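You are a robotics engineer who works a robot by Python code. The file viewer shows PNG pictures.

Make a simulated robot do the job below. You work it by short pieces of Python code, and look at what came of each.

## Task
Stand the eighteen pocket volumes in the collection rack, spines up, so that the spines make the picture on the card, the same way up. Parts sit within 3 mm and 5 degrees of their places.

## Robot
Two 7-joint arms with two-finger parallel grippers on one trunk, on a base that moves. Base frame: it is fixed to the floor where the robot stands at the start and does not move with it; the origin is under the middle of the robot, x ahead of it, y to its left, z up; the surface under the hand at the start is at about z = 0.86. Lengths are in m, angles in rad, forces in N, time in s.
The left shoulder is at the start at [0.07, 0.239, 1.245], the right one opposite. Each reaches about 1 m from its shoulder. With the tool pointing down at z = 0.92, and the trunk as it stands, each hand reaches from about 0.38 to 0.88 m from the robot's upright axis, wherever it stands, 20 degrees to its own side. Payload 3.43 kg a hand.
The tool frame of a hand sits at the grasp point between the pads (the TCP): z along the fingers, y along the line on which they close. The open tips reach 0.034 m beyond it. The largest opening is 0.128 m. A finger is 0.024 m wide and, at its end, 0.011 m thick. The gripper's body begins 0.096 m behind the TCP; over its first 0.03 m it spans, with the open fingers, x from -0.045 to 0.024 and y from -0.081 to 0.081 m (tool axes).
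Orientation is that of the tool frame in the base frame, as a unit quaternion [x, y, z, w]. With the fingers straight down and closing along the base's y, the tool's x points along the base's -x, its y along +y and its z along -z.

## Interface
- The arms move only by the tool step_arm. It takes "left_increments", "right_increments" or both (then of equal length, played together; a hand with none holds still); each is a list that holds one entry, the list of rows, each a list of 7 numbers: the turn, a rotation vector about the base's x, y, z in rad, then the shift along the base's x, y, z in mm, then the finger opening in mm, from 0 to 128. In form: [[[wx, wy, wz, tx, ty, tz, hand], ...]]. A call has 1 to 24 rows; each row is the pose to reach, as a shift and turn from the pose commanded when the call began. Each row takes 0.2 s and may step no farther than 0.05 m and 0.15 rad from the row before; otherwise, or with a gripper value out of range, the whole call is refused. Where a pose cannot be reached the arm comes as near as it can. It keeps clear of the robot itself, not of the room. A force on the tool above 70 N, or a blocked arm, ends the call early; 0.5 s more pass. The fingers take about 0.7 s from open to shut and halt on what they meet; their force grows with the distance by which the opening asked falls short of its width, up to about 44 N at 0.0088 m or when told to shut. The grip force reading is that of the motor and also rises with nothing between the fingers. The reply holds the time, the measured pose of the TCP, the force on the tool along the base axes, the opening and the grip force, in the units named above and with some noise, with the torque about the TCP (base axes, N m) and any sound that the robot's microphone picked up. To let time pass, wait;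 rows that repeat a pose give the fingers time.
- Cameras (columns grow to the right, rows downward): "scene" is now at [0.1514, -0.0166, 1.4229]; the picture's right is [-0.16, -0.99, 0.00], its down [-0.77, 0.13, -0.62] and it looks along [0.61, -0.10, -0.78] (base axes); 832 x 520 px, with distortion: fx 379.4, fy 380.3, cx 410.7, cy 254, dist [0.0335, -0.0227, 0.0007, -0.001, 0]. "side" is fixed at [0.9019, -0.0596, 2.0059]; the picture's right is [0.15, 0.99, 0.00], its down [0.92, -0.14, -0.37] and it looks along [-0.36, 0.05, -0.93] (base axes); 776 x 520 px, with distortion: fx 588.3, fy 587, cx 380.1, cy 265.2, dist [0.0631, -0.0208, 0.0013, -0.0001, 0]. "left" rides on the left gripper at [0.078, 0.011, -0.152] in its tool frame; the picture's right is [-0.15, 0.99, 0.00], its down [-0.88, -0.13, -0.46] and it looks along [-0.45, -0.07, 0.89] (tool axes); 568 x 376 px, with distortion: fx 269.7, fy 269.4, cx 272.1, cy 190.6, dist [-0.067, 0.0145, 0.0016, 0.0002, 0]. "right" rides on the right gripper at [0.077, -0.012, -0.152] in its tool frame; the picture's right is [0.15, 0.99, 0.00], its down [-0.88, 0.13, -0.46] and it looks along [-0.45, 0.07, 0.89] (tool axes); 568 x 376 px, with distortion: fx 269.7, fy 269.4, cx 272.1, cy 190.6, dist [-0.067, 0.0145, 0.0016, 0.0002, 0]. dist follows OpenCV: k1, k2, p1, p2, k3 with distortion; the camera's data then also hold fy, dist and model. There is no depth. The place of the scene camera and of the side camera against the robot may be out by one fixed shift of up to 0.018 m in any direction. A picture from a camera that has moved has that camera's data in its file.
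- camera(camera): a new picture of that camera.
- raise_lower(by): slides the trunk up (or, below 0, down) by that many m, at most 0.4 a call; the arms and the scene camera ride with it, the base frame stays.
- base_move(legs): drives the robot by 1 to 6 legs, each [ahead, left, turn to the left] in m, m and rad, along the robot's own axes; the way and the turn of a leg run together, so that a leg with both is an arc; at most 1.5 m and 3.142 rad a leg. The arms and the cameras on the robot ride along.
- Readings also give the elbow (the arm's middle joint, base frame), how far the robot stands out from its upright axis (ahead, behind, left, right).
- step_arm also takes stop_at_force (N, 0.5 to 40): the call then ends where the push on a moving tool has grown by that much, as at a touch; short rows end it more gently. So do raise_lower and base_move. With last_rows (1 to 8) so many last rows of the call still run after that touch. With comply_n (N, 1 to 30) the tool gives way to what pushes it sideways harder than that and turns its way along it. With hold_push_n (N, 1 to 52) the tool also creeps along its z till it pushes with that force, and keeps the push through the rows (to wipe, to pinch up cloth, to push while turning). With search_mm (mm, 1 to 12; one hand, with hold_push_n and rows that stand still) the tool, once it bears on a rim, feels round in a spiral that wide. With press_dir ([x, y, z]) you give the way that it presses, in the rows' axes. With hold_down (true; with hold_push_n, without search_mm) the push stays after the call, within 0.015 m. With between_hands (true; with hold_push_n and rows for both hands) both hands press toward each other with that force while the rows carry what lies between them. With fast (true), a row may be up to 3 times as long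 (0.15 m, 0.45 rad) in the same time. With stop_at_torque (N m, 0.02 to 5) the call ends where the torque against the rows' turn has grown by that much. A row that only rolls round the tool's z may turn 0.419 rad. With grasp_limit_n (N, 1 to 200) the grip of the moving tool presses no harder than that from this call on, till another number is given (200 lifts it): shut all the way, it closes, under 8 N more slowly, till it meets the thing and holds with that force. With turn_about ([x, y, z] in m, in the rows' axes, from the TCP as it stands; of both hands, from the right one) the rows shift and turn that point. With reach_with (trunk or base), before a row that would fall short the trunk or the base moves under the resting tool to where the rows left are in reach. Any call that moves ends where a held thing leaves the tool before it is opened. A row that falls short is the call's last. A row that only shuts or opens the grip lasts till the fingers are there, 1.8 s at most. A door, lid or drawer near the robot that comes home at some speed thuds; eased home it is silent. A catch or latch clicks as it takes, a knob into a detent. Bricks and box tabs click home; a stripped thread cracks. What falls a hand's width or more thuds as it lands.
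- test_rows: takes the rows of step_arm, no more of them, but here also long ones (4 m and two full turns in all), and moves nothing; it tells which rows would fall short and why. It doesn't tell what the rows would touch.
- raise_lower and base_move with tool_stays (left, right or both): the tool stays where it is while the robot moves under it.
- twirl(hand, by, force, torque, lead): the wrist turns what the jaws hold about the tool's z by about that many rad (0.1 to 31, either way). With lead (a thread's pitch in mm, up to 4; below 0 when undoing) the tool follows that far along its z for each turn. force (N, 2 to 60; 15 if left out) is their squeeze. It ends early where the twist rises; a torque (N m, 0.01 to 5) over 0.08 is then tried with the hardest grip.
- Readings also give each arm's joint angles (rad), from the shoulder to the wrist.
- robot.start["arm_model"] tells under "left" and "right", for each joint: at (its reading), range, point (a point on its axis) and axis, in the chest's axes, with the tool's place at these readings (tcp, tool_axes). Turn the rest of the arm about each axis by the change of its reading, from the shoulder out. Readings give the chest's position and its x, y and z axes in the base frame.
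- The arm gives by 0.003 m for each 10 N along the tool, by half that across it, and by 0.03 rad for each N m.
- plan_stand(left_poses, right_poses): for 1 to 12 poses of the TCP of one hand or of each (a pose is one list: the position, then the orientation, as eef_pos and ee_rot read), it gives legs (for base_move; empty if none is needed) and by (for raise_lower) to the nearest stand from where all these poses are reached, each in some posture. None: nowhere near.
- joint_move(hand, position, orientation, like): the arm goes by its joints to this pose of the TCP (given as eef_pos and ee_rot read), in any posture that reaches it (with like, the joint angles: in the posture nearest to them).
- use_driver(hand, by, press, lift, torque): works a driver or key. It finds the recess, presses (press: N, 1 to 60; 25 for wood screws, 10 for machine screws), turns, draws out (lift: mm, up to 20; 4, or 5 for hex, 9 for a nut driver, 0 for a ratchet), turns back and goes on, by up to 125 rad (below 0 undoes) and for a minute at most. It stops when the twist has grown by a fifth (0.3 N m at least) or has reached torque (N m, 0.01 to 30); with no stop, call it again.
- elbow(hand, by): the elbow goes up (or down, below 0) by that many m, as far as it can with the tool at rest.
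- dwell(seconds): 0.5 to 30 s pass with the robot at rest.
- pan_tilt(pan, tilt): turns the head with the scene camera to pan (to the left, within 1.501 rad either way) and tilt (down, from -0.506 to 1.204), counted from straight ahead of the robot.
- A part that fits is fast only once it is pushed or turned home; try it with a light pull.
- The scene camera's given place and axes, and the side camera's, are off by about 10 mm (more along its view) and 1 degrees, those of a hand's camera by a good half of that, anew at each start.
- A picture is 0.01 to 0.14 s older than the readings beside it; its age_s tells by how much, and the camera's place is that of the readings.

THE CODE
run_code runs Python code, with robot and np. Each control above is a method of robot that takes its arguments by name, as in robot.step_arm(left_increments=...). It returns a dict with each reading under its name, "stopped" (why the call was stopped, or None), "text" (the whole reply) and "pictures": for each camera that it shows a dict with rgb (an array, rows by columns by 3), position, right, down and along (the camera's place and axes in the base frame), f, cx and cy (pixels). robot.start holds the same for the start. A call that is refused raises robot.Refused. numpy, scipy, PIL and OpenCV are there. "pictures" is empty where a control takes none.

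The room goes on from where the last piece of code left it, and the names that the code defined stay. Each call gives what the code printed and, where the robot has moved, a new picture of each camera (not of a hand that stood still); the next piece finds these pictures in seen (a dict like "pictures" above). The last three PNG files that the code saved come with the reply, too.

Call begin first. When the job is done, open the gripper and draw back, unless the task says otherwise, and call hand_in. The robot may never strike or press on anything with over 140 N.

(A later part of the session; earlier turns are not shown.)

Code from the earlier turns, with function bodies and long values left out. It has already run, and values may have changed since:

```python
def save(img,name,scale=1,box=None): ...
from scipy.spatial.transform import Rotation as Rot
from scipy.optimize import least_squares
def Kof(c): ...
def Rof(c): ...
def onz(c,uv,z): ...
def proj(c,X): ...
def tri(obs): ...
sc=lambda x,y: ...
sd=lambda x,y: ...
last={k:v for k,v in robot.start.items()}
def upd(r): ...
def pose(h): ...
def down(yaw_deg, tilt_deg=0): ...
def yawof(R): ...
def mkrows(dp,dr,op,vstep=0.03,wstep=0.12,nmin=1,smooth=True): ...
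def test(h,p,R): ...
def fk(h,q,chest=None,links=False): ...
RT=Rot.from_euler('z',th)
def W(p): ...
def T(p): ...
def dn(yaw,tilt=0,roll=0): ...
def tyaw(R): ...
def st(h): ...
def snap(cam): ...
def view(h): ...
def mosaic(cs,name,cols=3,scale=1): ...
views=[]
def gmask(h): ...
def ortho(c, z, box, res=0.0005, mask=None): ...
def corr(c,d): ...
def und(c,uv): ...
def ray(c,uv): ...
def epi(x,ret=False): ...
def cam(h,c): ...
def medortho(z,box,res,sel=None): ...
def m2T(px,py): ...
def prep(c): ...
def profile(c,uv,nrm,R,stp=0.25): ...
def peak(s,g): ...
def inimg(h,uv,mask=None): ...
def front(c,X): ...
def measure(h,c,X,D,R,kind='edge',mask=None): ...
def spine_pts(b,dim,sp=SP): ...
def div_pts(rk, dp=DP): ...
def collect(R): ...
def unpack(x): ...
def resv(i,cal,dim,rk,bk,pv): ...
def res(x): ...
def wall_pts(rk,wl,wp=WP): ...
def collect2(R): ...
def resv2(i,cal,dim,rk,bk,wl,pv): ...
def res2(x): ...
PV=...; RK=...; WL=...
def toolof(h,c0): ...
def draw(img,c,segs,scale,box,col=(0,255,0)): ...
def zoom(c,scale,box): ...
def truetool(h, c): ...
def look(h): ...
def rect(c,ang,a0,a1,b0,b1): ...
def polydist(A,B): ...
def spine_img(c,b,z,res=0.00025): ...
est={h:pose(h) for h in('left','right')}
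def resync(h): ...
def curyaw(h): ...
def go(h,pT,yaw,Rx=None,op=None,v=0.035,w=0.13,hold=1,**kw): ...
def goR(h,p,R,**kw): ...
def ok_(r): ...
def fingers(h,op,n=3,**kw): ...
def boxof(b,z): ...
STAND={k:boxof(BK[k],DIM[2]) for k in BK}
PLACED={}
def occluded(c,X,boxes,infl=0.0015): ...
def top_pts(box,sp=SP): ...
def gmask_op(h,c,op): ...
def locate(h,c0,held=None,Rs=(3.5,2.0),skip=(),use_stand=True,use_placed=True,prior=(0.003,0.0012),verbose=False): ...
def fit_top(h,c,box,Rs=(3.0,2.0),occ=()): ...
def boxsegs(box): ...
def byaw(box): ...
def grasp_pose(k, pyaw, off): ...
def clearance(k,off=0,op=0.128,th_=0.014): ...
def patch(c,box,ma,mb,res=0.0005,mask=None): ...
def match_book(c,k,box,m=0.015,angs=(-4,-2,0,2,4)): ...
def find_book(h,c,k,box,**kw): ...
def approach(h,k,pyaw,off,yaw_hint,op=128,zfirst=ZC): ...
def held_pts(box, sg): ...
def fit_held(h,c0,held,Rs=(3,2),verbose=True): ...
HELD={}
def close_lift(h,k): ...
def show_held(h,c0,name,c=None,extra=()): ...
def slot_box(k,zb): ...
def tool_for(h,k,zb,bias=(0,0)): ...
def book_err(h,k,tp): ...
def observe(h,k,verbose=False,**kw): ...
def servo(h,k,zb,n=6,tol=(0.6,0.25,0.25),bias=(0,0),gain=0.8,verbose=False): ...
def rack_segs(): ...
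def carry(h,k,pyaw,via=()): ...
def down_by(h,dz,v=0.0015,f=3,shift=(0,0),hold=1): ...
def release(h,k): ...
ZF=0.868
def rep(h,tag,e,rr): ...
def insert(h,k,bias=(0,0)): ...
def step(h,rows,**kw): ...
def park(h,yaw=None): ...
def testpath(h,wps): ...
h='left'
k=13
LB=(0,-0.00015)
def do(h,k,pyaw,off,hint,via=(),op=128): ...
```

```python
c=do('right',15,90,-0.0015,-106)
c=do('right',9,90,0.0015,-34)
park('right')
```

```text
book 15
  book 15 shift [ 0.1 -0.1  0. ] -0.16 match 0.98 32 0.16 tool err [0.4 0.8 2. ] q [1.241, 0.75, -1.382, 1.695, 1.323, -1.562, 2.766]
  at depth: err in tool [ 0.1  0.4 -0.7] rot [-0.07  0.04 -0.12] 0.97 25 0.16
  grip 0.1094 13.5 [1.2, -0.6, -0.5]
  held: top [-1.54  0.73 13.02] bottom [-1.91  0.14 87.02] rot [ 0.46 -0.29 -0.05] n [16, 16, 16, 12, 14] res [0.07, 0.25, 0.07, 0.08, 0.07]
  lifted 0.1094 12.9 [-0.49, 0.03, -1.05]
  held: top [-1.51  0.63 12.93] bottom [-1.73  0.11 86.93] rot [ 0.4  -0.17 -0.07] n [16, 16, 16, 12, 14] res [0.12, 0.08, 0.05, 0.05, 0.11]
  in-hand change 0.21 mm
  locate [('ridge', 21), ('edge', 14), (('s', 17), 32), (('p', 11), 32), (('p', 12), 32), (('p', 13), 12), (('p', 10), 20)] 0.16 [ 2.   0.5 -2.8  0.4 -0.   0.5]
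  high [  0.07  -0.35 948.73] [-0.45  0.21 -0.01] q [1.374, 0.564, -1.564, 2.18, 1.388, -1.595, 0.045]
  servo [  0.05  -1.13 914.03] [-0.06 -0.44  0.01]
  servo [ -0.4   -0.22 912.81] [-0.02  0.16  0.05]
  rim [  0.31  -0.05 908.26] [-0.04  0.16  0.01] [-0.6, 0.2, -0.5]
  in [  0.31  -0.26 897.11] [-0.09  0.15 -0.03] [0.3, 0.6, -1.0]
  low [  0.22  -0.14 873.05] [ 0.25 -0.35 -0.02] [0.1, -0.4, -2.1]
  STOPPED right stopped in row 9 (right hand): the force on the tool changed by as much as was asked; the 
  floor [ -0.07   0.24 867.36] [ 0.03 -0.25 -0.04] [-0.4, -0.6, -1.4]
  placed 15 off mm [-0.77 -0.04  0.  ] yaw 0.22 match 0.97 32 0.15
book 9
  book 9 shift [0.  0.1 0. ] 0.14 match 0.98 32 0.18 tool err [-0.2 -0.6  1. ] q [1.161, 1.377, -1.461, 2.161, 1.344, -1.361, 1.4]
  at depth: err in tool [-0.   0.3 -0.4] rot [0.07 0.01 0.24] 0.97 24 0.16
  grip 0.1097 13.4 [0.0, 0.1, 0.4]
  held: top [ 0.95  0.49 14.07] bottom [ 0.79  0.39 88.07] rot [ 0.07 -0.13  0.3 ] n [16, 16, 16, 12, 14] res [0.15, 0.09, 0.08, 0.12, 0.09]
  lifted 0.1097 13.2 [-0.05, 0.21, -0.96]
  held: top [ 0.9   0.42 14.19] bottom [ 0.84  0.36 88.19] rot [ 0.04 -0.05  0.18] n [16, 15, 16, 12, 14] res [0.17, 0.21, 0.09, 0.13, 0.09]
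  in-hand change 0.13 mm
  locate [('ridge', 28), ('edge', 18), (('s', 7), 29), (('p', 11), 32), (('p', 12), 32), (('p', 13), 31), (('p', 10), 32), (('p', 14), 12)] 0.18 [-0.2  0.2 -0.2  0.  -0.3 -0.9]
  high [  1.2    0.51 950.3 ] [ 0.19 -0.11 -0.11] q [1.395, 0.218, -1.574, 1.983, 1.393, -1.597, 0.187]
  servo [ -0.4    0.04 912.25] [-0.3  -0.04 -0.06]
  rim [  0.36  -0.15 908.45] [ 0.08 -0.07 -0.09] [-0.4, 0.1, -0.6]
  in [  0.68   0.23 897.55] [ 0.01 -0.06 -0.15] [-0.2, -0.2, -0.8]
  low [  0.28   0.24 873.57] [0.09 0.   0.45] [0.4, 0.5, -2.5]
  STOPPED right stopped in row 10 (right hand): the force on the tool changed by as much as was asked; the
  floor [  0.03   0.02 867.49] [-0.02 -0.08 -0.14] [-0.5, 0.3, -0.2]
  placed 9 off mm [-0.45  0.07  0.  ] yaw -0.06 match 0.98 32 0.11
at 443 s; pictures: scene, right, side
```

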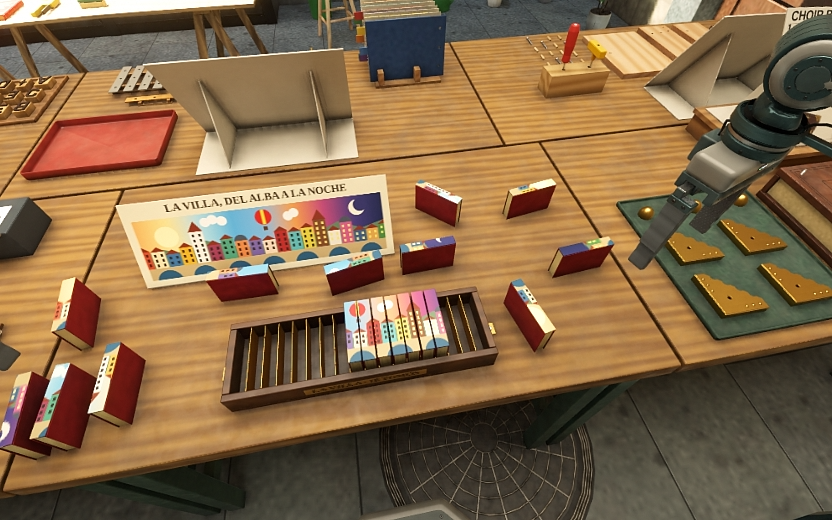

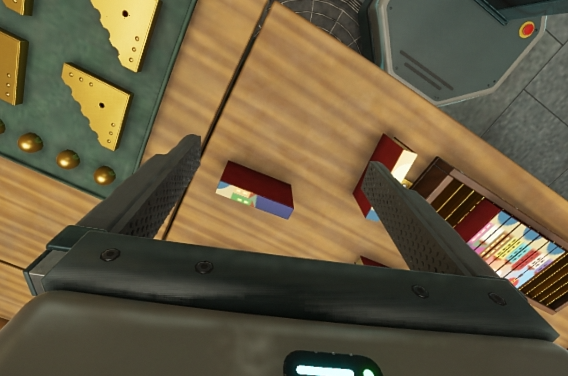

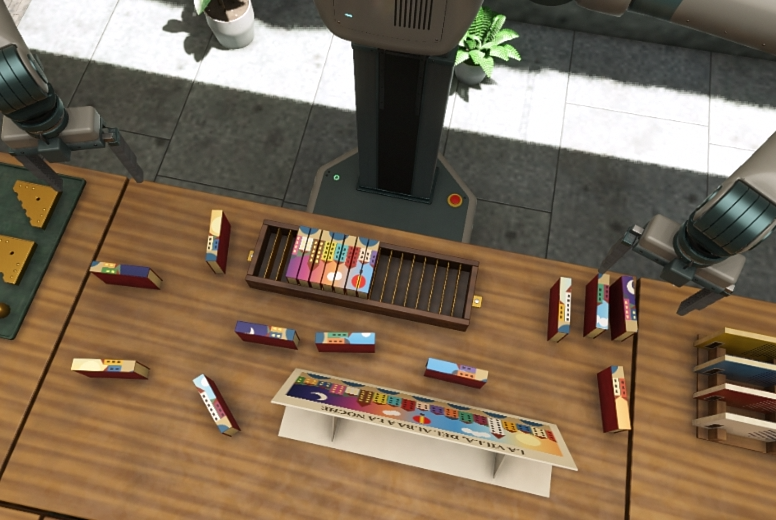

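```python
resync('left')
c=do('left',8,-90,0.0015,-180)
c=do('left',7,-90,0.0015,11)
park('left',-88)
```

```text
book 8
  book 8 shift [ 0. -0.  0.] -0.15 match 0.98 32 0.17 tool err [-1.   1.4  0.7] q [1.421, 0.721, -1.653, 1.693, 1.435, -1.408, -2.168]
  at depth: err in tool [ 1.3 -0.2 -1.8] rot [ 0.37  0.3  -0.11] 0.95 25 0.2
  at depth: err in tool [ 0.1 -0.1 -0.7] rot [-0.14 -0.13  0.4 ] 0.95 26 0.13
  grip 0.1096 13.1 [0.2, -0.5, 0.1]
  held: top [-3.18  0.42 15.3 ] bottom [-3.8   0.68 89.29] rot [-0.2  -0.48  0.45] n [16, 14, 16, 12, 14] res [0.26, 0.3, 0.1, 0.1, 0.23]
  lifted 0.1096 13.0 [-0.51, 0.24, -1.22]
  held: top [-3.21  0.51 15.28] bottom [-3.95  0.62 89.28] rot [-0.09 -0.57  0.41] n [16, 16, 14, 12, 14] res [0.21, 0.17, 0.23, 0.11, 0.19]
  in-hand change 0.16 mm
  locate [('ridge', 35), ('edge', 25), (('s', 7), 16), (('p', 11), 18), (('p', 12), 32), (('p', 13), 32), (('p', 14), 32), (('p', 15), 16)] 0.23 [-1.  -0.6  2.4 -1.   0.6  0.1]
  high [  1.66  -0.69 952.49] [ 0.19 -0.12 -0.1 ] q [1.449, 0.459, -1.623, 2.147, 1.419, -1.552, 0.131]
  servo [  0.49  -0.09 912.12] [-0.13 -0.07 -0.08]
  rim [ -0.02  -0.44 908.14] [-0.03 -0.02 -0.09] [-0.4, -0.2, -0.9]
  in [ -0.72  -0.17 897.77] [-0.08 -0.02 -0.06] [-0.2, -0.3, -1.5]
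  low [  0.51  -0.41 874.94] [-0.73  0.12 -0.22] [-0.2, -0.3, -1.5]
  STOPPED left stopped in row 9 (left hand): the force on the tool changed by as much as was asked; the c
  floor [ -0.02   0.44 867.73] [ 0.56 -0.23 -0.1 ] [-1.0, -1.1, -0.2]
  placed 8 off mm [-0.2   0.74  0.  ] yaw -0.09 match 0.97 32 0.19
book 7
  book 7 shift [-0.1 -0.1  0. ] -0.01 match 0.98 32 0.2 tool err [ 0.3 -0.4  1.4] q [1.361, 0.314, -1.569, 1.6, 1.372, -1.511, 1.489]
  at depth: err in tool [ 1.4 -0.6 -0.4] rot [-0.22 -0.27 -0.26] 0.97 28 0.18
  at depth: err in tool [ 0.5  0.2 -0.8] rot [ 0.35 -0.33  0.24] 0.97 26 0.18
  grip 0.1095 12.8 [-1.0, -0.5, 0.1]
  held: top [-1.63  0.76 13.5 ] bottom [-1.76 -0.32 87.49] rot [ 0.84 -0.1   0.54] n [16, 16, 16, 12, 14] res [0.14, 0.24, 0.07, 0.07, 0.11]
  lifted 0.1094 13.0 [-0.38, 0.54, -1.1]
  held: top [-1.45  0.79 13.38] bottom [-1.79 -0.26 87.37] rot [ 0.81 -0.27  0.65] n [16, 16, 11, 12, 14] res [0.21, 0.9, 0.09, 0.06, 0.13]
  in-hand change 0.13 mm
  locate [('ridge', 35), ('edge', 22), (('p', 11), 32), (('p', 12), 32), (('p', 13), 32), (('p', 10), 20), (('p', 14), 15)] 0.21 [ 0.  -1.7  1.6 -0.   0.5  0.1]
  high [ -1.03  -0.79 949.65] [-0.39  0.12  0.04] q [1.44, 0.527, -1.623, 2.196, 1.395, -1.536, 0.117]
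  servo [ -0.09  -0.86 913.66] [0.12 0.18 0.01]
  servo [ -0.39   0.57 912.41] [ 0.11 -0.19 -0.01]
  servo [ -0.08  -0.26 913.26] [ 0.17 -0.27  0.05]
  rim [ -0.05   0.12 907.84] [-0.2   0.38  0.01] [0.0, 0.3, -1.2]
  in [ -0.16   0.12 898.1 ] [-0.32  0.33 -0.04] [-0.3, -0.2, -1.4]
  low [ -0.16  -0.39 872.99] [-0.07 -0.07  0.  ] [0.5, 0.1, -1.4]
  STOPPED left stopped in row 10 (left hand): the force on the tool changed by as much as was asked; the 
  floor [ -0.03  -0.56 867.46] [-0.27  0.11  0.08] [0.1, -1.1, 0.3]
  placed 7 off mm [0.3  0.31 0.  ] yaw 0.22 match 0.97 32 0.08
at 516 s; pictures: scene, left, side
```

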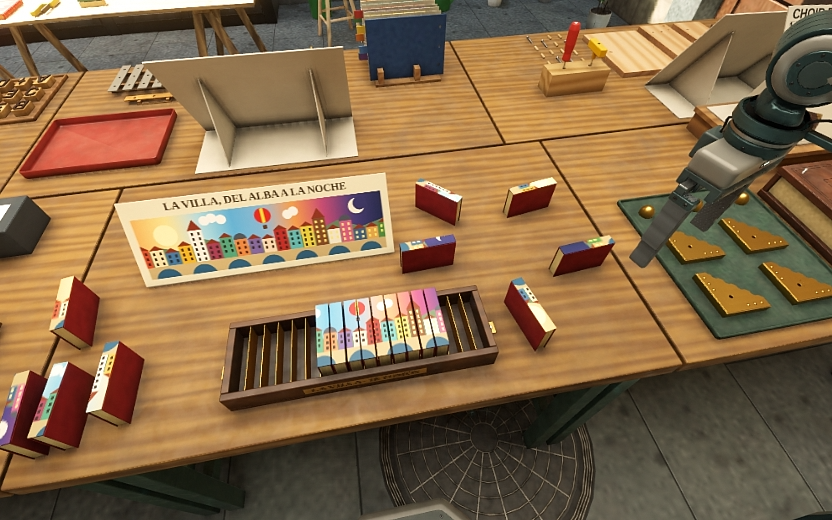

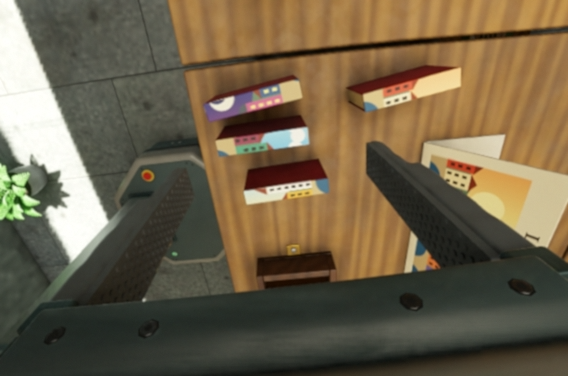

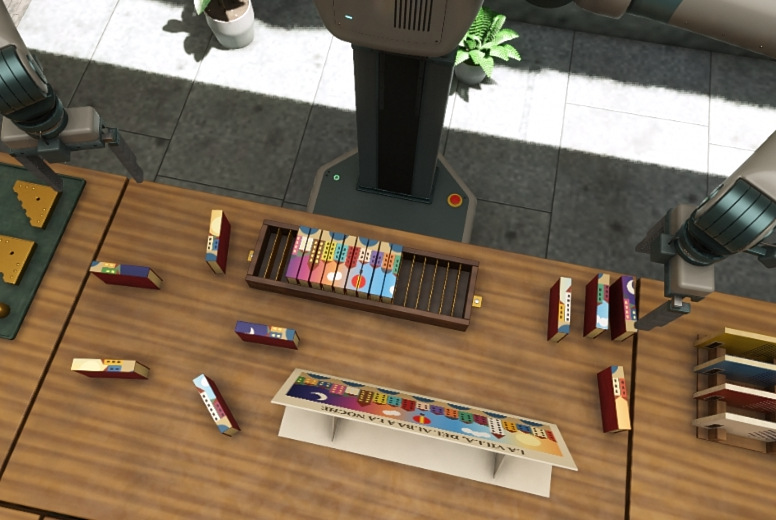

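```python
c=do('left',6,-90,0.0015,-88)
c=do('left',16,-90,-0.0015,98)
park('left')
```

```text
book 6
  book 6 shift [-0.1 -0.1  0. ] -0.11 match 0.99 32 0.17 tool err [-0.3 -1.3  0.5] q [1.346, 1.445, -1.653, 2.084, 1.393, -1.316, -0.871]
  at depth: err in tool [-0.9 -1.1  0.4] rot [0.2  0.1  0.15] 0.98 28 0.16
  at depth: err in tool [-0.1  0.6 -0.2] rot [ 0.07  0.09 -0.45] 0.98 26 0.13
  grip 0.1097 13.6 [-0.8, 0.5, -0.8]
  held: top [-1.46  0.68 13.76] bottom [-1.96  0.48 87.76] rot [ 0.15 -0.38 -0.33] n [16, 16, 16, 12, 14] res [0.28, 0.21, 0.05, 0.24, 0.27]
  lifted 0.1097 13.2 [-0.14, 0.13, -0.89]
  held: top [-1.49  0.67 13.85] bottom [-1.59  0.47 87.85] rot [ 0.15 -0.08 -0.34] n [16, 13, 16, 11, 14] res [0.25, 0.58, 0.19, 0.22, 0.39]
  in-hand change 0.38 mm
  locate [('ridge', 34), ('edge', 23), (('p', 11), 32), (('p', 12), 32), (('p', 13), 16), (('p', 10), 32), (('p', 9), 18)] 0.2 [ 2.3 -1.2  1.5 -0.4 -0.5  0.2]
  high [ -0.45   0.56 949.5 ] [ 0.22  0.19 -0.11] q [1.421, 0.581, -1.602, 2.206, 1.4, -1.562, 0.054]
  servo [  0.14  -0.33 912.42] [ 0.22  0.23 -0.05]
  rim [  0.04  -0.17 908.12] [-0.28 -0.14  0.38] [-0.4, -0.1, -1.0]
  rim [  0.49  -0.03 908.6 ] [ 0.27 -0.17 -0.1 ] [-0.1, -0.3, -1.5]
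  in [  0.11   0.21 897.88] [ 0.15 -0.17 -0.08] [-0.8, -0.2, -0.9]
  low [  0.22   0.19 872.71] [-0.2   0.07 -0.08] [-0.9, -0.5, -0.4]
  STOPPED left stopped in row 9 (left hand): the force on the tool changed by as much as was asked; the c
  floor [ -0.07  -0.04 867.66] [-0.06  0.14 -0.13] [-0.9, -0.4, -0.8]
  placed 6 off mm [0.19 0.51 0.  ] yaw -0.03 match 0.98 32 0.24
book 16
  book 16 shift [ 0. -0.  0.] -0.16 match 0.98 32 0.18 tool err [1.3 1.5 0.2] q [1.196, 1.51, -1.482, 1.998, 1.435, -1.321, 2.22]
  at depth: err in tool [-0.9 -0.   0.3] rot [-0.17  0.1  -0.1 ] 0.97 28 0.2
  at depth: err in tool [-0.7 -0.1  0.5] rot [-0.19  0.09 -0.07] 0.97 28 0.19
  at depth: err in tool [ 1.  -0.6 -1. ] rot [-0.05 -0.29 -0.07] 0.97 28 0.21
  grip 0.1094 13.5 [0.0, 0.0, 0.3]
  held: top [ 2.05  0.03 14.4 ] bottom [ 1.53 -0.   88.4 ] rot [ 0.02 -0.4  -0.14] n [16, 15, 16, 10, 14] res [0.13, 0.16, 0.07, 0.1, 0.23]
  lifted 0.1094 13.1 [-0.45, 0.14, -0.6]
  held: top [ 2.2   0.2  14.08] bottom [ 1.34  0.12 88.08] rot [ 0.07 -0.66 -0.09] n [16, 15, 15, 12, 14] res [0.09, 0.12, 0.5, 0.06, 0.15]
  in-hand change 0.39 mm
  locate [('edge', 2), (('s', 2), 32), (('s', 17), 31), (('p', 11), 10), (('p', 12), 30), (('p', 13), 32), (('p', 14), 32), (('p', 15), 32)] 0.19 [ 1.8  1.6 -2.  -1.3  0.4 -0.5]
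  high [ -1.32  -2.06 950.72] [-0.37 -0.16  0.14] q [1.403, 0.007, -1.58, 1.787, 1.4, -1.595, 0.209]
  servo [  1.72  -0.78 911.99] [-0.    0.31  0.01]
  servo [ -0.19   0.42 913.07] [ 0.1  -0.18  0.12]
  servo [ -0.16   0.24 913.17] [ 0.12 -0.19  0.12]
  servo [ -0.74   0.79 913.69] [ 0.1  -0.1  -0.38]
  servo [  0.35  -0.48 913.29] [-0.3   0.08  0.07]
  rim [  0.68  -0.24 907.82] [-0.25  0.34 -0.09] [0.0, -0.3, -1.0]
  in [  0.22  -0.06 898.2 ] [0.24 0.42 0.01] [-1.1, -0.9, -0.6]
  low [ -0.29  -0.14 872.63] [ 0.16 -0.5   0.1 ] [0.0, -0.1, -1.5]
  STOPPED left stopped in row 9 (left hand): the force on the tool changed by as much as was asked; the c
  floor [ -0.71  -0.48 867.41] [-0.32 -0.34 -0.22] [-1.2, 0.1, -0.4]
  placed 16 off mm [-0.41 -0.07  0.  ] yaw -0.4 match 0.98 32 0.17
at 598 s; pictures: scene, left, side
```

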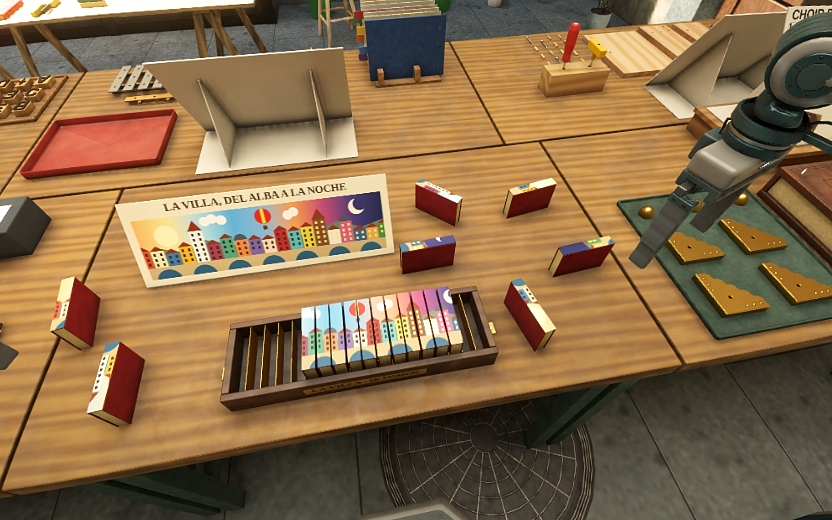

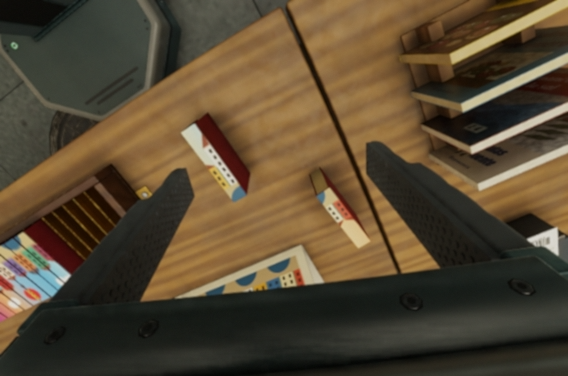

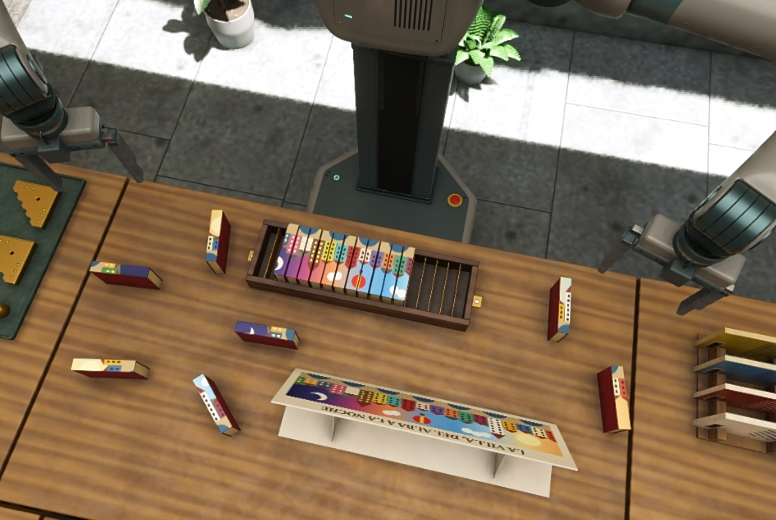

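```python
for sg in(-1,1):
    out=[]
    for i,(hh,c0,_) in enumerate(views):
        c=corr(cam(hh,c0),PV[i])
        X=W(np.array([[RK[0]+a,RK[1]+sg*9*RK[3],WL[1]] for a in np.linspace(-.04,.04,9)])); D=np.tile(RT.apply([1,0,0]),(9,1))
        q=X.mean(0)-c['position']
        if -q[2]/np.linalg.norm(q)<0.8: continue
        uv,n,ok=measure(hh,c,X,D,3)
        if ok.sum()<7: continue
        e0=((proj(c,X)-uv)*n).sum(1); e1=((proj(c,X+RT.apply([0,sg*0.001,0]))-uv)*n).sum(1)
        out.append((hh[0],round(float(np.median((-e0/(e1-e0))[ok])),2)))
    print(sg,out)
resync('right')
c=do('right',17,90,-0.0015,3)
```

```text
-1 [('l', -0.39), ('l', -0.88), ('r', 0.12), ('r', 0.95), ('r', 0.01), ('r', 0.6), ('r', 0.84), ('r', 0.82), ('r', 0.3), ('r', 0.56), ('r', 0.96), ('r', 1.0)]
1 [('l', -0.13), ('l', 0.97), ('l', -0.0), ('l', -0.13), ('r', 0.16), ('l', 0.28), ('l', 0.17), ('l', -0.63), ('r', -0.27)]
book 17
  book 17 shift [-0.  -0.4  0. ] 0.09 match 0.97 32 0.19 tool err [0.3 1.1 0.2] q [1.332, 0.496, -1.517, 1.644, 1.353, -1.529, 1.1]
  at depth: err in tool [-0.1  0.5  0.1] rot [-0.02 -0.11  0.41] 0.96 25 0.19
  grip 0.1097 13.1 [0.0, -0.3, -1.0]
  held: top [-2.28  0.84 14.53] bottom [-1.63  0.08 88.52] rot [0.59 0.5  0.4 ] n [16, 15, 16, 12, 14] res [0.2, 0.16, 0.08, 0.12, 0.19]
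  lifted 0.1097 12.9 [-0.21, -0.05, -0.83]
  held: top [-2.12  0.75 14.49] bottom [-1.5   0.04 88.49] rot [0.55 0.48 0.35] n [16, 15, 16, 12, 14] res [0.14, 0.13, 0.11, 0.12, 0.12]
  in-hand change 0.14 mm
  locate [('ridge', 7), ('edge', 6), (('s', 2), 5), (('p', 11), 12), (('p', 12), 32), (('p', 13), 32), (('p', 14), 20)] 0.21 [ 1.2  1.5 -2.   0.5 -0.1  0.2]
  high [  0.05   0.74 948.7 ] [-0.06  0.39 -0.09] q [1.377, 0.696, -1.564, 2.22, 1.396, -1.557, -0.054]
  servo [ -0.6   -0.71 914.29] [ 0.36 -0.24 -0.18]
  servo [  0.71   0.83 911.72] [-0.16 -0.01  0.36]
  servo [  0.41  -0.02 912.5 ] [-0.24  0.07 -0.17]
  rim [ -1.1   -0.31 908.14] [ 0.26  0.   -0.18] [0.1, -0.3, -1.1]
  STOPPED right stopped in row 6 (right hand): the force on the tool changed by as much as was asked; the 
  in [ -0.26  -0.26 903.98] [ 0.27  0.04 -0.15] [-0.1, -0.7, -1.6]
  held: top [-2.31  0.86 14.44] bottom [ 0.55 -0.46 88.38] rot [1.03 2.21 0.5 ] n [16, 16, 16, 12, 14] res [0.33, 0.55, 0.23, 0.09, 0.7]
  servo [  0.08  -2.06 912.43] [-1.4  -0.36 -0.2 ]
  servo [  0.41  -1.71 913.36] [-0.25 -0.04  0.3 ]
  servo [ -0.59   0.23 913.23] [-0.15 -0.   -0.23]
  rim [ -0.01   0.28 908.18] [ 0.16 -0.04  0.21] [-0.3, 0.2, -0.9]
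  STOPPED right stopped in row 5 (right hand): the force on the tool changed by as much as was asked; the 
  in [ -0.1    0.36 905.34] [ 0.13 -0.04  0.23] [-0.5, 0.4, -0.5]
  held: top [-2.17  0.88 14.21] bottom [-1.36 -0.22 88.19] rot [0.86 0.62 0.35] n [16, 16, 16, 12, 14] res [0.14, 1.3, 0.1, 0.09, 0.17]
  servo [ -0.68   1.9  912.77] [1.79 0.15 0.39]
  servo [  0.76   0.7  913.09] [ 0.23 -0.08  0.02]
  servo [  0.35   0.31 913.14] [ 0.12 -0.06 -0.  ]
  rim [ -0.3   -0.15 908.72] [ 0.08 -0.2  -0.04] [-0.1, 0.0, -0.8]
  in [ -0.39  -0.38 898.22] [ 0.1  -0.07 -0.03] [0.7, 0.0, -0.8]
  low [ -0.24   0.03 872.25] [0.07 0.04 0.  ] [-0.1, 0.2, 0.1]
  STOPPED right stopped in row 9 (right hand): the force on the tool changed by as much as was asked; the 
  floor [ -0.25   0.13 867.75] [-0.02 -0.06 -0.  ] [0.8, -0.9, -1.3]
  placed 17 off mm [-0.43 -0.09  0.  ] yaw 0.2 match 0.98 32 0.21
at 642 s; pictures: scene, right, side
```

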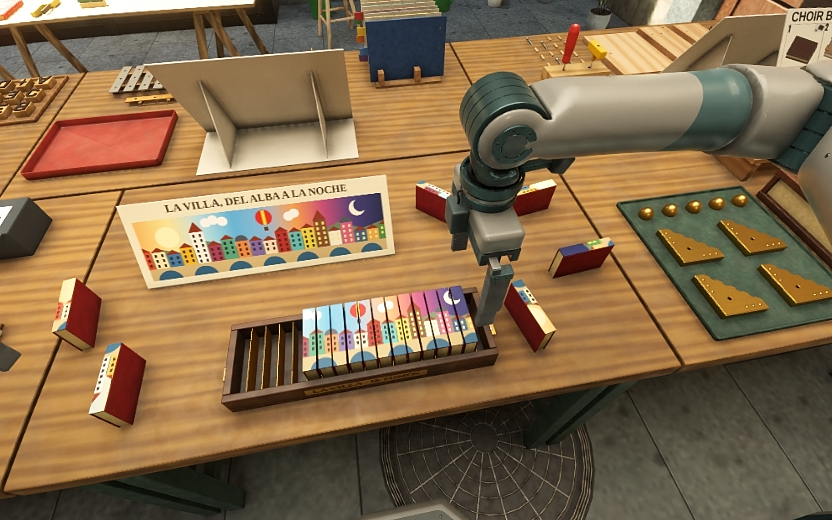

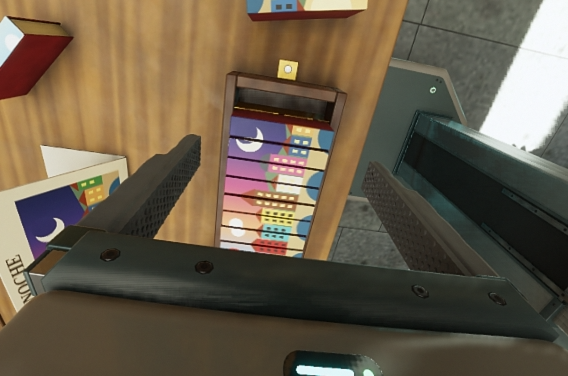

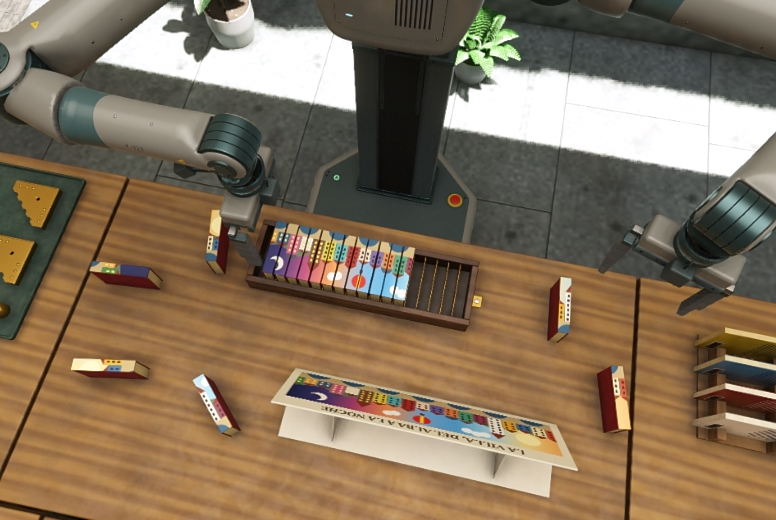

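```python
c38=corr(cam('right',views[38][1]),PV[38])
tabc=[(120+662/4-.4,184/4-.4),(120+763/4-.4,199/4-.4),(120+745/4-.4,295/4-.4),(120+648/4-.4,284/4-.4)]
print(T(onz(c38,tabc,0.862))-[RK[0],RK[1],0])
REF={'left':[],'right':[]}
def make_ref(h,c,sg,mask=None):
    P=[];D=[]
    for t,z,aa in((9*RK[3],WL[1],np.linspace(-.045,.045,10)),(0.2228,WL[1],np.linspace(-.045,.045,10)),(TABT,0.862,np.linspace(-.006,.006,5))):
        for a in aa: P.append((RK[0]+a,RK[1]+sg*t,z)); D.append((1,0,0))
    for s_ in(-1,1):
        for t in np.linspace(TABT-0.013,TABT-0.003,4): P.append((RK[0]+s_*TABW,RK[1]+sg*t,0.862)); D.append((0,1,0))
    X=W(np.array(P)); D=RT.apply(np.array(D,float)); uv,n,ok=measure(h,c,X,D,2.5,'edge',mask)
    d=ray(c,uv); o=np.array(c['position']); X2=o+d*((X[:,2]-o[2])/d[:,2])[:,None]
    print(np.round(RT.inv().apply(X2-X)[:,1]*1000,1)[:25],ok.sum())
    return X2[ok],D[ok]
tt=T(onz(c38,tabc,0.862))-[RK[0],RK[1],0]; TABT=float(-tt[:2,1].mean()); TABW=float(np.abs(tt[:,0]).mean())
REF['right'].append(make_ref('right',c38,-1))
def locate(h,c0,held=None,Rs=(3.5,2.0),skip=(),use_stand=True,use_placed=True,prior=(0.003,0.0012),verbose=False):
    prep(c0); cb=cam(h,c0); d=np.zeros(6); mask=gmask_op(h,cb,last[h+'_opening'])
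    for R in Rs:
        c=corr(cb,d); Xs=[];U=[];N=[]; cnt=[]; Wt=[]
        others={('s',k):b for k,b in STAND.items()}; others.update({('p',k):b for k,b in PLACED.items()})
        hb=[]
        if held is not None:
            p,Rt=truetool(h,c); hb=[(p+Rt.apply(held[0]),Rt*held[1])]
        sets=[(*div_pts(RK),'ridge',None,R,2.0),(*wall_pts(RK,WL),'edge',None,R,1.)]+[(X,D,'edge','ref',R,1.5) for X,D in REF[h]]
        sets+=[(*top_pts(b),'edge',key,R if key[0]=='s' else min(R,1.5),1. if key[0]=='s' else 0.7) for key,b in others.items() if key[1] not in skip and (use_stand if key[0]=='s' else use_placed)]
        for X,D,kind,key,RR,wt in sets:
            q=X-c['position']; vis=(-q[:,2]/np.linalg.norm(q,axis=1)>0.7)&front(c,X)
            if vis.sum()<5: continue
            uv,n,ok=measure(h,c,X,D,RR,kind,mask); ok&=vis
            if ok.sum()==0: continue
            ok&=~occluded(c,X,[b for kk,b in others.items() if kk!=key],0.002 if kind=='ridge' else 0.0005)
            if hb: ok&=~occluded(c,X,hb,0.003)
            Xs.append(X[ok]);U.append(uv[ok]);N.append(n[ok]*wt); cnt.append((key or kind,int(ok.sum())))
        Xs,U,N=map(np.vstack,(Xs,U,N))
        f=lambda d:np.r_[((proj(corr(cb,d),Xs)-U)*N).sum(1),0.5*d/np.repeat(prior,3)]
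        s=least_squares(f,d,loss='cauchy',f_scale=0.6,x_scale=0.001); d=s.x
    if verbose: print('  locate',[x for x in cnt if x[1]],round(np.median(np.abs(s.fun[:-6])),2),np.round(d*1000,1))
    return corr(cb,d),d
h='right'
for p in ([0.46,-0.16,1.02],[0.46,-0.08,1.05]):
    ok_(go(h,p,90,hold=2)); c0=snap(h)
    c,d=locate(h,c0,verbose=True); c2,d2=locate(h,c0,use_placed=False,verbose=True); est[h]=truetool(h,c)
    for k in sorted(PLACED,reverse=True):
        X,_=top_pts(PLACED[k])
        if not inimg(h,proj(c2,X)).all(): continue
        b,n,e=fit_top(h,c2,PLACED[k],Rs=(1.5,1.5)); sp=slot_box(k,ZF)[0]
        print(k,np.round(RT.inv().apply(b[0]-sp)*1000,2),round(byaw(b),2),'was',np.round(RT.inv().apply(PLACED[k][0]-sp)*1000,2),round(byaw(PLACED[k]),2),n,round(e,2))
box=(140,0,420,230); save(draw(zoom(c2,5,box),c2,[s for b in PLACED.values() for s in boxsegs(b)[:4]],5,box),'a.png')
```

```text
[[ 0.0111 -0.2444  0.862 ]
 [-0.0117 -0.245   0.862 ]
 [-0.0119 -0.2244  0.862 ]
 [ 0.0106 -0.2232  0.862 ]]
[-0.3 -0.9 -1.  -1.1 -0.6 -1.  -1.  -1.  -0.9 -0.9  1.1  1.2  1.2  1.1  1.   1.2  1.1  1.1  1.2  1.1  0.2  0.2  0.3  0.4  0.3] 33
  locate [('ridge', 5), ('edge', 4), ('ref', 33), (('s', 2), 14), (('p', 12), 11), (('p', 13), 32), (('p', 14), 32), (('p', 15), 32), (('p', 16), 32), (('p', 17), 32)] 0.18 [-3.1  0.4 -2.4  0.3 -1.2  0.7]
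  locate [('ridge', 5), ('edge', 4), ('ref', 33), (('s', 2), 15)] 0.16 [ 0.6  1.2 -0.6 -0.2 -0.   0.5]
17 [-0.1   0.41  0.  ] 0.14 was [-0.43 -0.09  0.  ] 0.2 32 0.2
16 [-0.43  0.54  0.  ] -0.06 was [-0.41 -0.07  0.  ] -0.4 32 0.19
15 [-0.4   0.23  0.  ] -0.1 was [-0.77 -0.04  0.  ] 0.22 32 0.24
14 [-0.05 -0.07  0.  ] -0.17 was [-0.77 -0.3   0.  ] 0.03 32 0.21
13 [0.04 0.28 0.  ] -0.2 was [-0.07  0.28  0.  ] 0.03 32 0.2
  locate [('edge', 4), ('ref', 16), (('p', 11), 32), (('p', 12), 32), (('p', 13), 32), (('p', 10), 32), (('p', 14), 32), (('p', 15), 32), (('p', 9), 32), (('p', 8), 17), (('p', 16), 32), (('p', 17), 30)] 0.15 [-0.4  0.1 -1.5  0.5 -0.  -1.7]
  locate [('edge', 4), ('ref', 16)] 0.15 [ 1.1  0.4 -0.   0.1 -0.3 -0.5]
17 [-0.78 -0.29  0.  ] 0.24 was [-0.43 -0.09  0.  ] 0.2 30 0.42
16 [-0.22 -0.04  0.  ] -0.11 was [-0.41 -0.07  0.  ] -0.4 32 0.19
15 [-0.16 -0.43  0.  ] -0.03 was [-0.77 -0.04  0.  ] 0.22 32 0.25
14 [-0.14 -0.74  0.  ] -0.11 was [-0.77 -0.3   0.  ] 0.03 32 0.2
13 [-0.06 -0.35  0.  ] -0.03 was [-0.07  0.28  0.  ] 0.03 32 0.25
12 [-0.41 -0.82  0.  ] 0.01 was [-0.8  -0.32  0.  ] 0.2 32 0.16
11 [ 0.66 -0.39 -0.5 ] -0.07 was [ 0.18  0.37 -0.5 ] -0.03 32 0.1
10 [-0.27 -0.47  0.  ] 0.05 was [-0.53  0.75  0.  ] -0.05 32 0.25
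9 [ 0.22 -1.05  0.  ] -0.15 was [-0.45  0.07  0.  ] -0.06 32 0.23
at 644 s; pictures: scene, right, side, a.png
```

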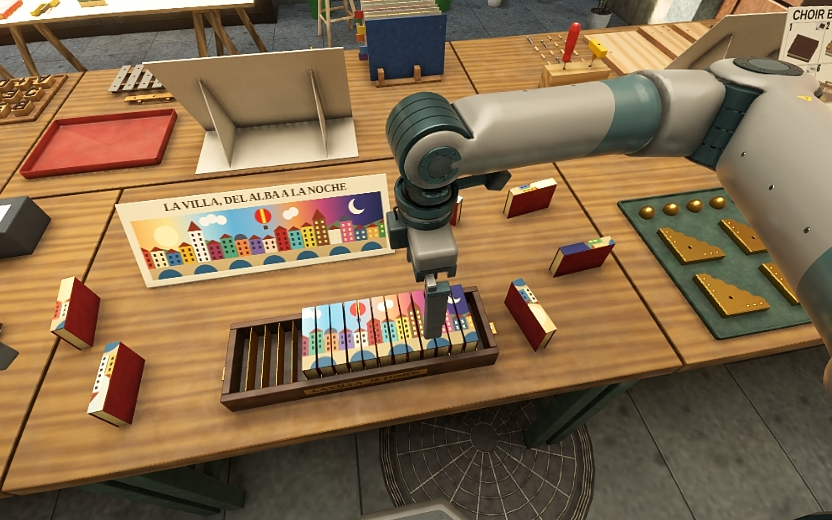

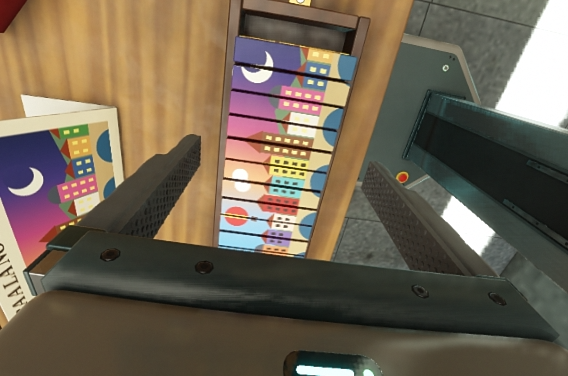

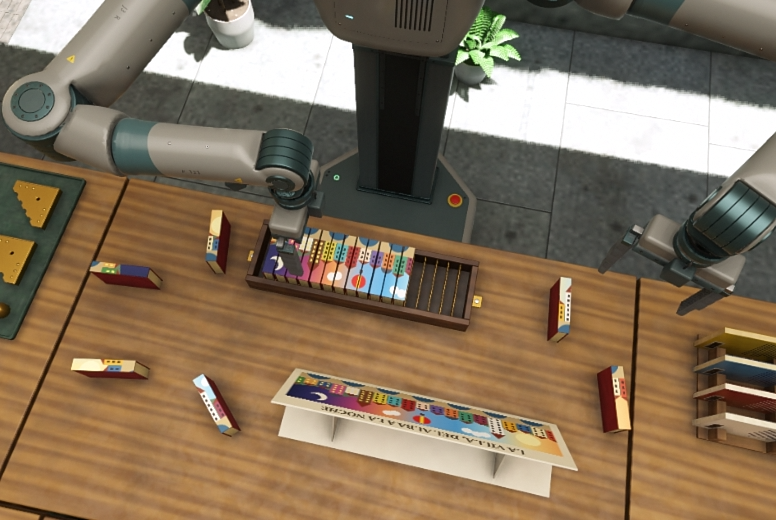

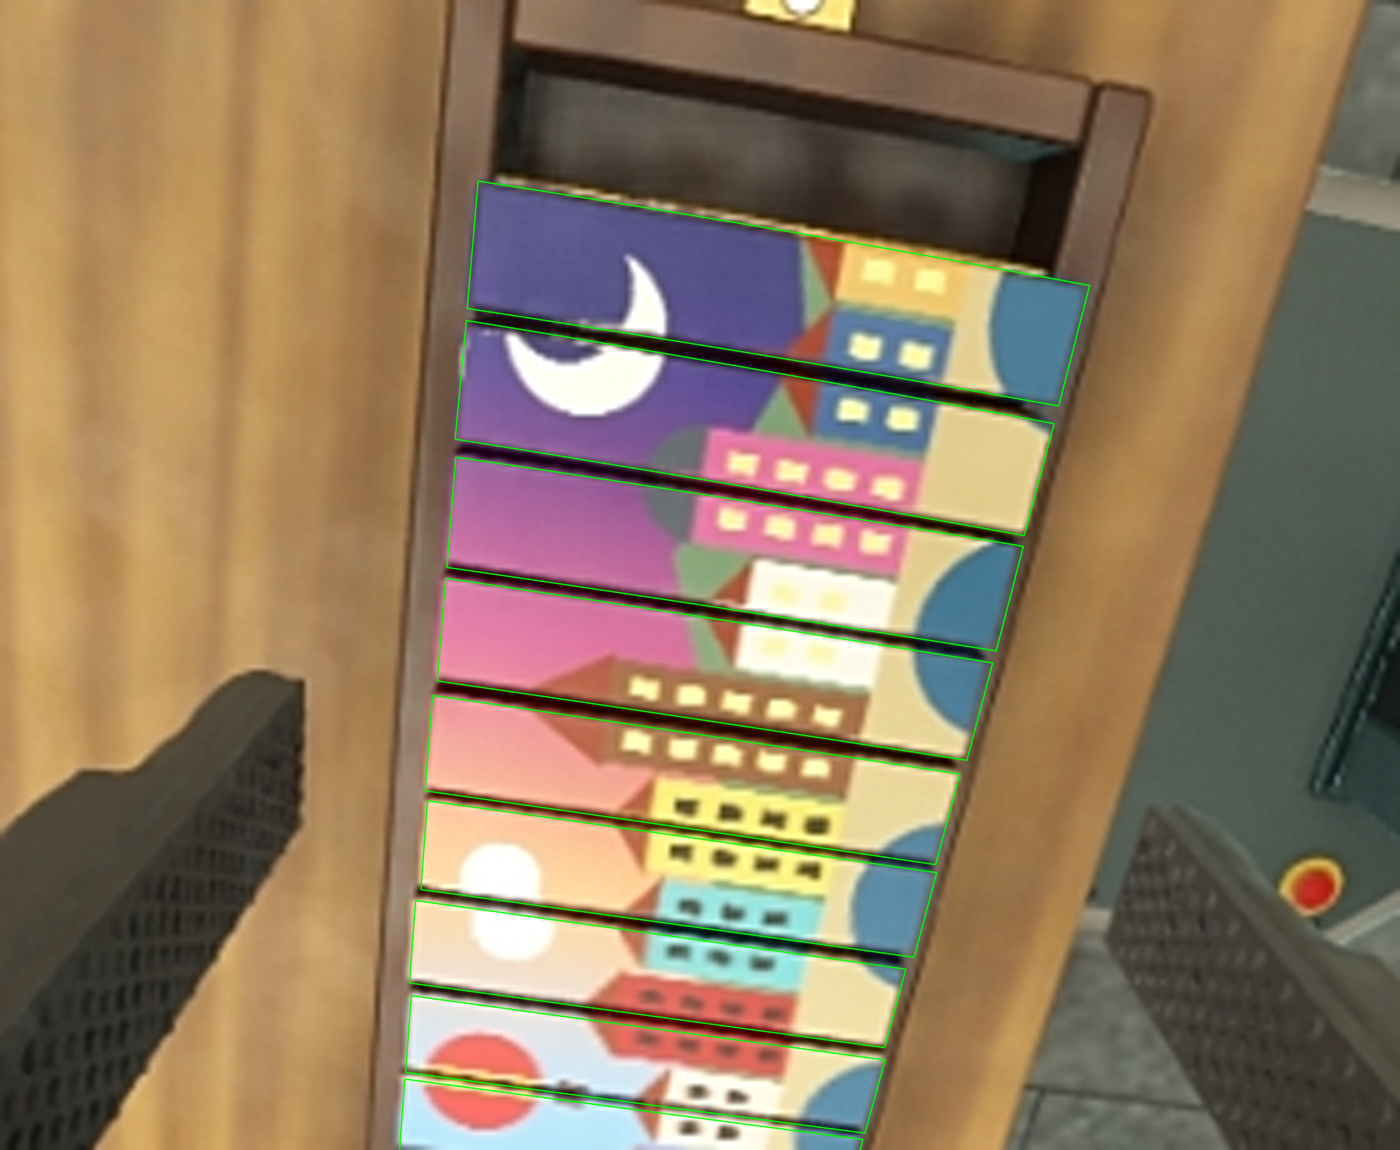

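```python
def insert(h,k,bias=(0,0)):
    b0=np.array(bias,float)
    for attempt in range(3):
        bias=b0+np.array([0,(0,0.0004,-0.0004)[attempt]])
        ok_(goR(h,*tool_for(h,k,0.913,bias),v=0.006,hold=2,stop_at_force=4))
        good,c0,c=servo(h,k,0.913,n=5,tol=(0.7,0.35,0.25),bias=bias)
        r=goR(h,*tool_for(h,k,0.9078,bias),v=0.0015,hold=2,stop_at_force=3)
        c0,c,e,rr=observe(h,k); rep(h,'rim',e,rr)
        if not r['stopped']:
            for it in range(4):
                if abs(e[1]-bias[1]*1000)+abs(rr[2])*0.96<0.42 and abs(e[0])<1.0: break
                p,R=tool_for(h,k,0.9078,bias); p0,Rn=est[h]
                r=goR(h,p0+(p-p0)*0.6,Rot.from_rotvec((R*Rn.inv()).as_rotvec()*0.6)*Rn,hold=2,stop_at_force=3); c0,c,e,rr=observe(h,k); rep(h,'rim',e,rr)
            r=down_by(h,e[2]/1000-0.898); c0,c,e,rr=observe(h,k); rep(h,'in',e,rr)
            if not r['stopped']: break
        p,R=est[h]; ok_(goR(h,p+[0,0,0.95-e[2]/1000],R,v=0.006,hold=2))
        hb,er,n=fit_held(h,snap(h),HELD[h],Rs=(2,1.5)); assert er<0.5; HELD[h]=hb
        observe(h,k)
    else: raise RuntimeError('did not enter')
    r=goR(h,*tool_for(h,k,0.873,b0),v=0.0025,hold=1,stop_at_force=4); c0,c,e,rr=observe(h,k); rep(h,'low',e,rr)
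    assert not r['stopped']
    r=goR(h,*tool_for(h,k,0.8645,b0),v=0.001,hold=1,stop_at_force=2.5); c0,c,e,rr=observe(h,k); rep(h,'floor',e,rr)
    assert e[2]<869.8
c=do('right',18,90,-0.0015,185)
c=do('right',5,90,0.0015,-45,via=[((0.60,-0.15),10)])
park('right')
```

```text
book 18
  book 18 shift [-0. -0.  0.] 0.4 match 0.98 32 0.15 tool err [ 0.8 -0.5 -1.1] q [1.361, 1.108, -1.593, 1.772, 1.436, -1.382, -2.552]
  at depth: err in tool [0.4 1.2 0.8] rot [ 0.08 -0.46  0.  ] 0.97 28 0.09
  at depth: err in tool [-0.5  0.1  0.1] rot [-0.08  0.22 -0.06] 0.97 25 0.08
  grip 0.1096 13.1 [-0.1, -0.7, 0.1]
  held: top [-1.54 -0.04 13.86] bottom [-1.12  0.43 87.86] rot [-0.36  0.33  0.01] n [16, 16, 16, 12, 14] res [0.15, 0.11, 0.08, 0.2, 0.15]
  lifted 0.1096 12.8 [-0.17, 0.57, -0.89]
  held: top [-1.96  0.74 14.47] bottom [-1.1   0.34 88.46] rot [0.31 0.66 0.21] n [16, 16, 16, 12, 14] res [0.22, 0.2, 0.08, 0.13, 0.09]
  in-hand change 0.61 mm
  locate [('ref', 33), (('s', 2), 32), (('p', 12), 10), (('p', 13), 32), (('p', 14), 32), (('p', 15), 32)] 0.19 [ 0.6  0.2 -2.3  0.1  0.2  0.5]
  high [ -1.     0.16 949.27] [0.   0.03 0.3 ] q [1.358, 0.756, -1.55, 2.255, 1.363, -1.564, -0.08]
  servo [ -0.16  -0.59 913.07] [-0.16  0.11 -0.18]
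  servo [ -0.18  -0.53 912.98] [-0.16  0.11 -0.18]
  servo [  0.39  -0.22 913.01] [ 0.18 -0.44  0.31]
  servo [ -0.41   0.83 912.93] [ 0.18  0.23 -0.07]
  servo [  0.24  -0.11 912.78] [ 0.14  0.22 -0.15]
  rim [ -0.45   0.1  907.7 ] [-0.36  0.04  0.14] [-0.9, -0.7, -0.9]
  in [ -0.39  -0.28 898.67] [-0.28  0.07  0.1 ] [-0.8, -0.3, -1.6]
  low [  0.21   0.44 872.01] [-0.1  -0.29  0.18] [-0.6, 0.0, -0.6]
  STOPPED right stopped in row 8 (right hand): the force on the tool changed by as much as was asked; the 
  floor [ -0.14  -0.19 867.64] [-0.23 -0.23  0.15] [-0.6, 0.3, -0.6]
  placed 18 off mm [-0.26 -0.22  0.  ] yaw 0.21 match 0.98 32 0.2
book 5
  book 5 shift [-0.  0.  0.] 0.09 match 0.96 32 0.15 tool err [0.2 0.3 0.3] q [1.37, 0.34, -1.461, 0.983, 1.384, -1.499, 1.426]
  at depth: err in tool [1.3 0.6 0.4] rot [0.11 0.04 0.04] 0.95 27 0.09
  at depth: err in tool [-0.8 -0.4  0.6] rot [0.2  0.03 0.12] 0.95 24 0.19
  at depth: err in tool [ 0.1  0.8 -0.5] rot [0.24 0.03 0.06] 0.95 24 0.17
  grip 0.1098 13.0 [-0.4, -0.2, 0.2]
  held: top [ 1.57  0.43 13.81] bottom [ 1.56  0.47 87.81] rot [-0.03 -0.01  0.06] n [16, 16, 16, 12, 14] res [0.21, 0.1, 0.04, 0.08, 0.06]
  lifted 0.1098 13.1 [0.3, 0.26, -1.43]
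  held: top [ 1.51  0.34 13.84] bottom [ 1.62  0.48 87.84] rot [-0.11  0.08 -0.02] n [16, 16, 16, 12, 14] res [0.18, 0.21, 0.09, 0.14, 0.07]
  in-hand change 0.07 mm
  locate [('ridge', 7), ('edge', 6), (('p', 10), 12), (('p', 9), 31), (('p', 8), 32), (('p', 7), 32), (('p', 6), 32)] 0.14 [ 0.4  0.  -0.7 -0.6  0.   0.2]
  high [  0.34   0.45 949.44] [-0.1  -0.08 -0.3 ] q [1.408, -0.003, -1.581, 1.777, 1.403, -1.593, 0.209]
  servo [ -0.15  -1.5  913.34] [-0.17 -0.03  0.14]
  servo [ -0.06  -0.17 912.72] [-0.19 -0.07  0.15]
  rim [  0.68   0.08 907.82] [ 0.23  0.05 -0.36] [0.1, 0.3, -1.6]
  rim [ -0.65   0.46 908.35] [0.1  0.07 0.15] [0.4, -0.4, -1.2]
  rim [ -0.44   0.6  907.72] [0.14 0.05 0.13] [-0.8, -0.5, -1.7]
  rim [  0.26  -0.38 907.42] [ 0.11 -0.05  0.13] [-0.4, -0.4, -1.4]
  rim [  0.26  -0.32 908.09] [ 0.06  0.04 -0.39] [-0.7, 0.3, -1.3]
  in [  0.27  -0.15 897.93] [ 0.09  0.07 -0.35] [-0.2, -0.4, -2.0]
  low [ -0.17   0.12 872.79] [-0.08 -0.05  0.01] [0.5, -0.7, -0.6]
  STOPPED right stopped in row 10 (right hand): the force on the tool changed by as much as was asked; the
  floor [  0.2   -0.06 867.33] [-0.14 -0.04  0.03] [-0.6, -0.5, 0.4]
  placed 5 off mm [ 0.13 -0.02  0.  ] yaw 0.15 match 0.95 32 0.12
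at 723 s; pictures: scene, right, side
```

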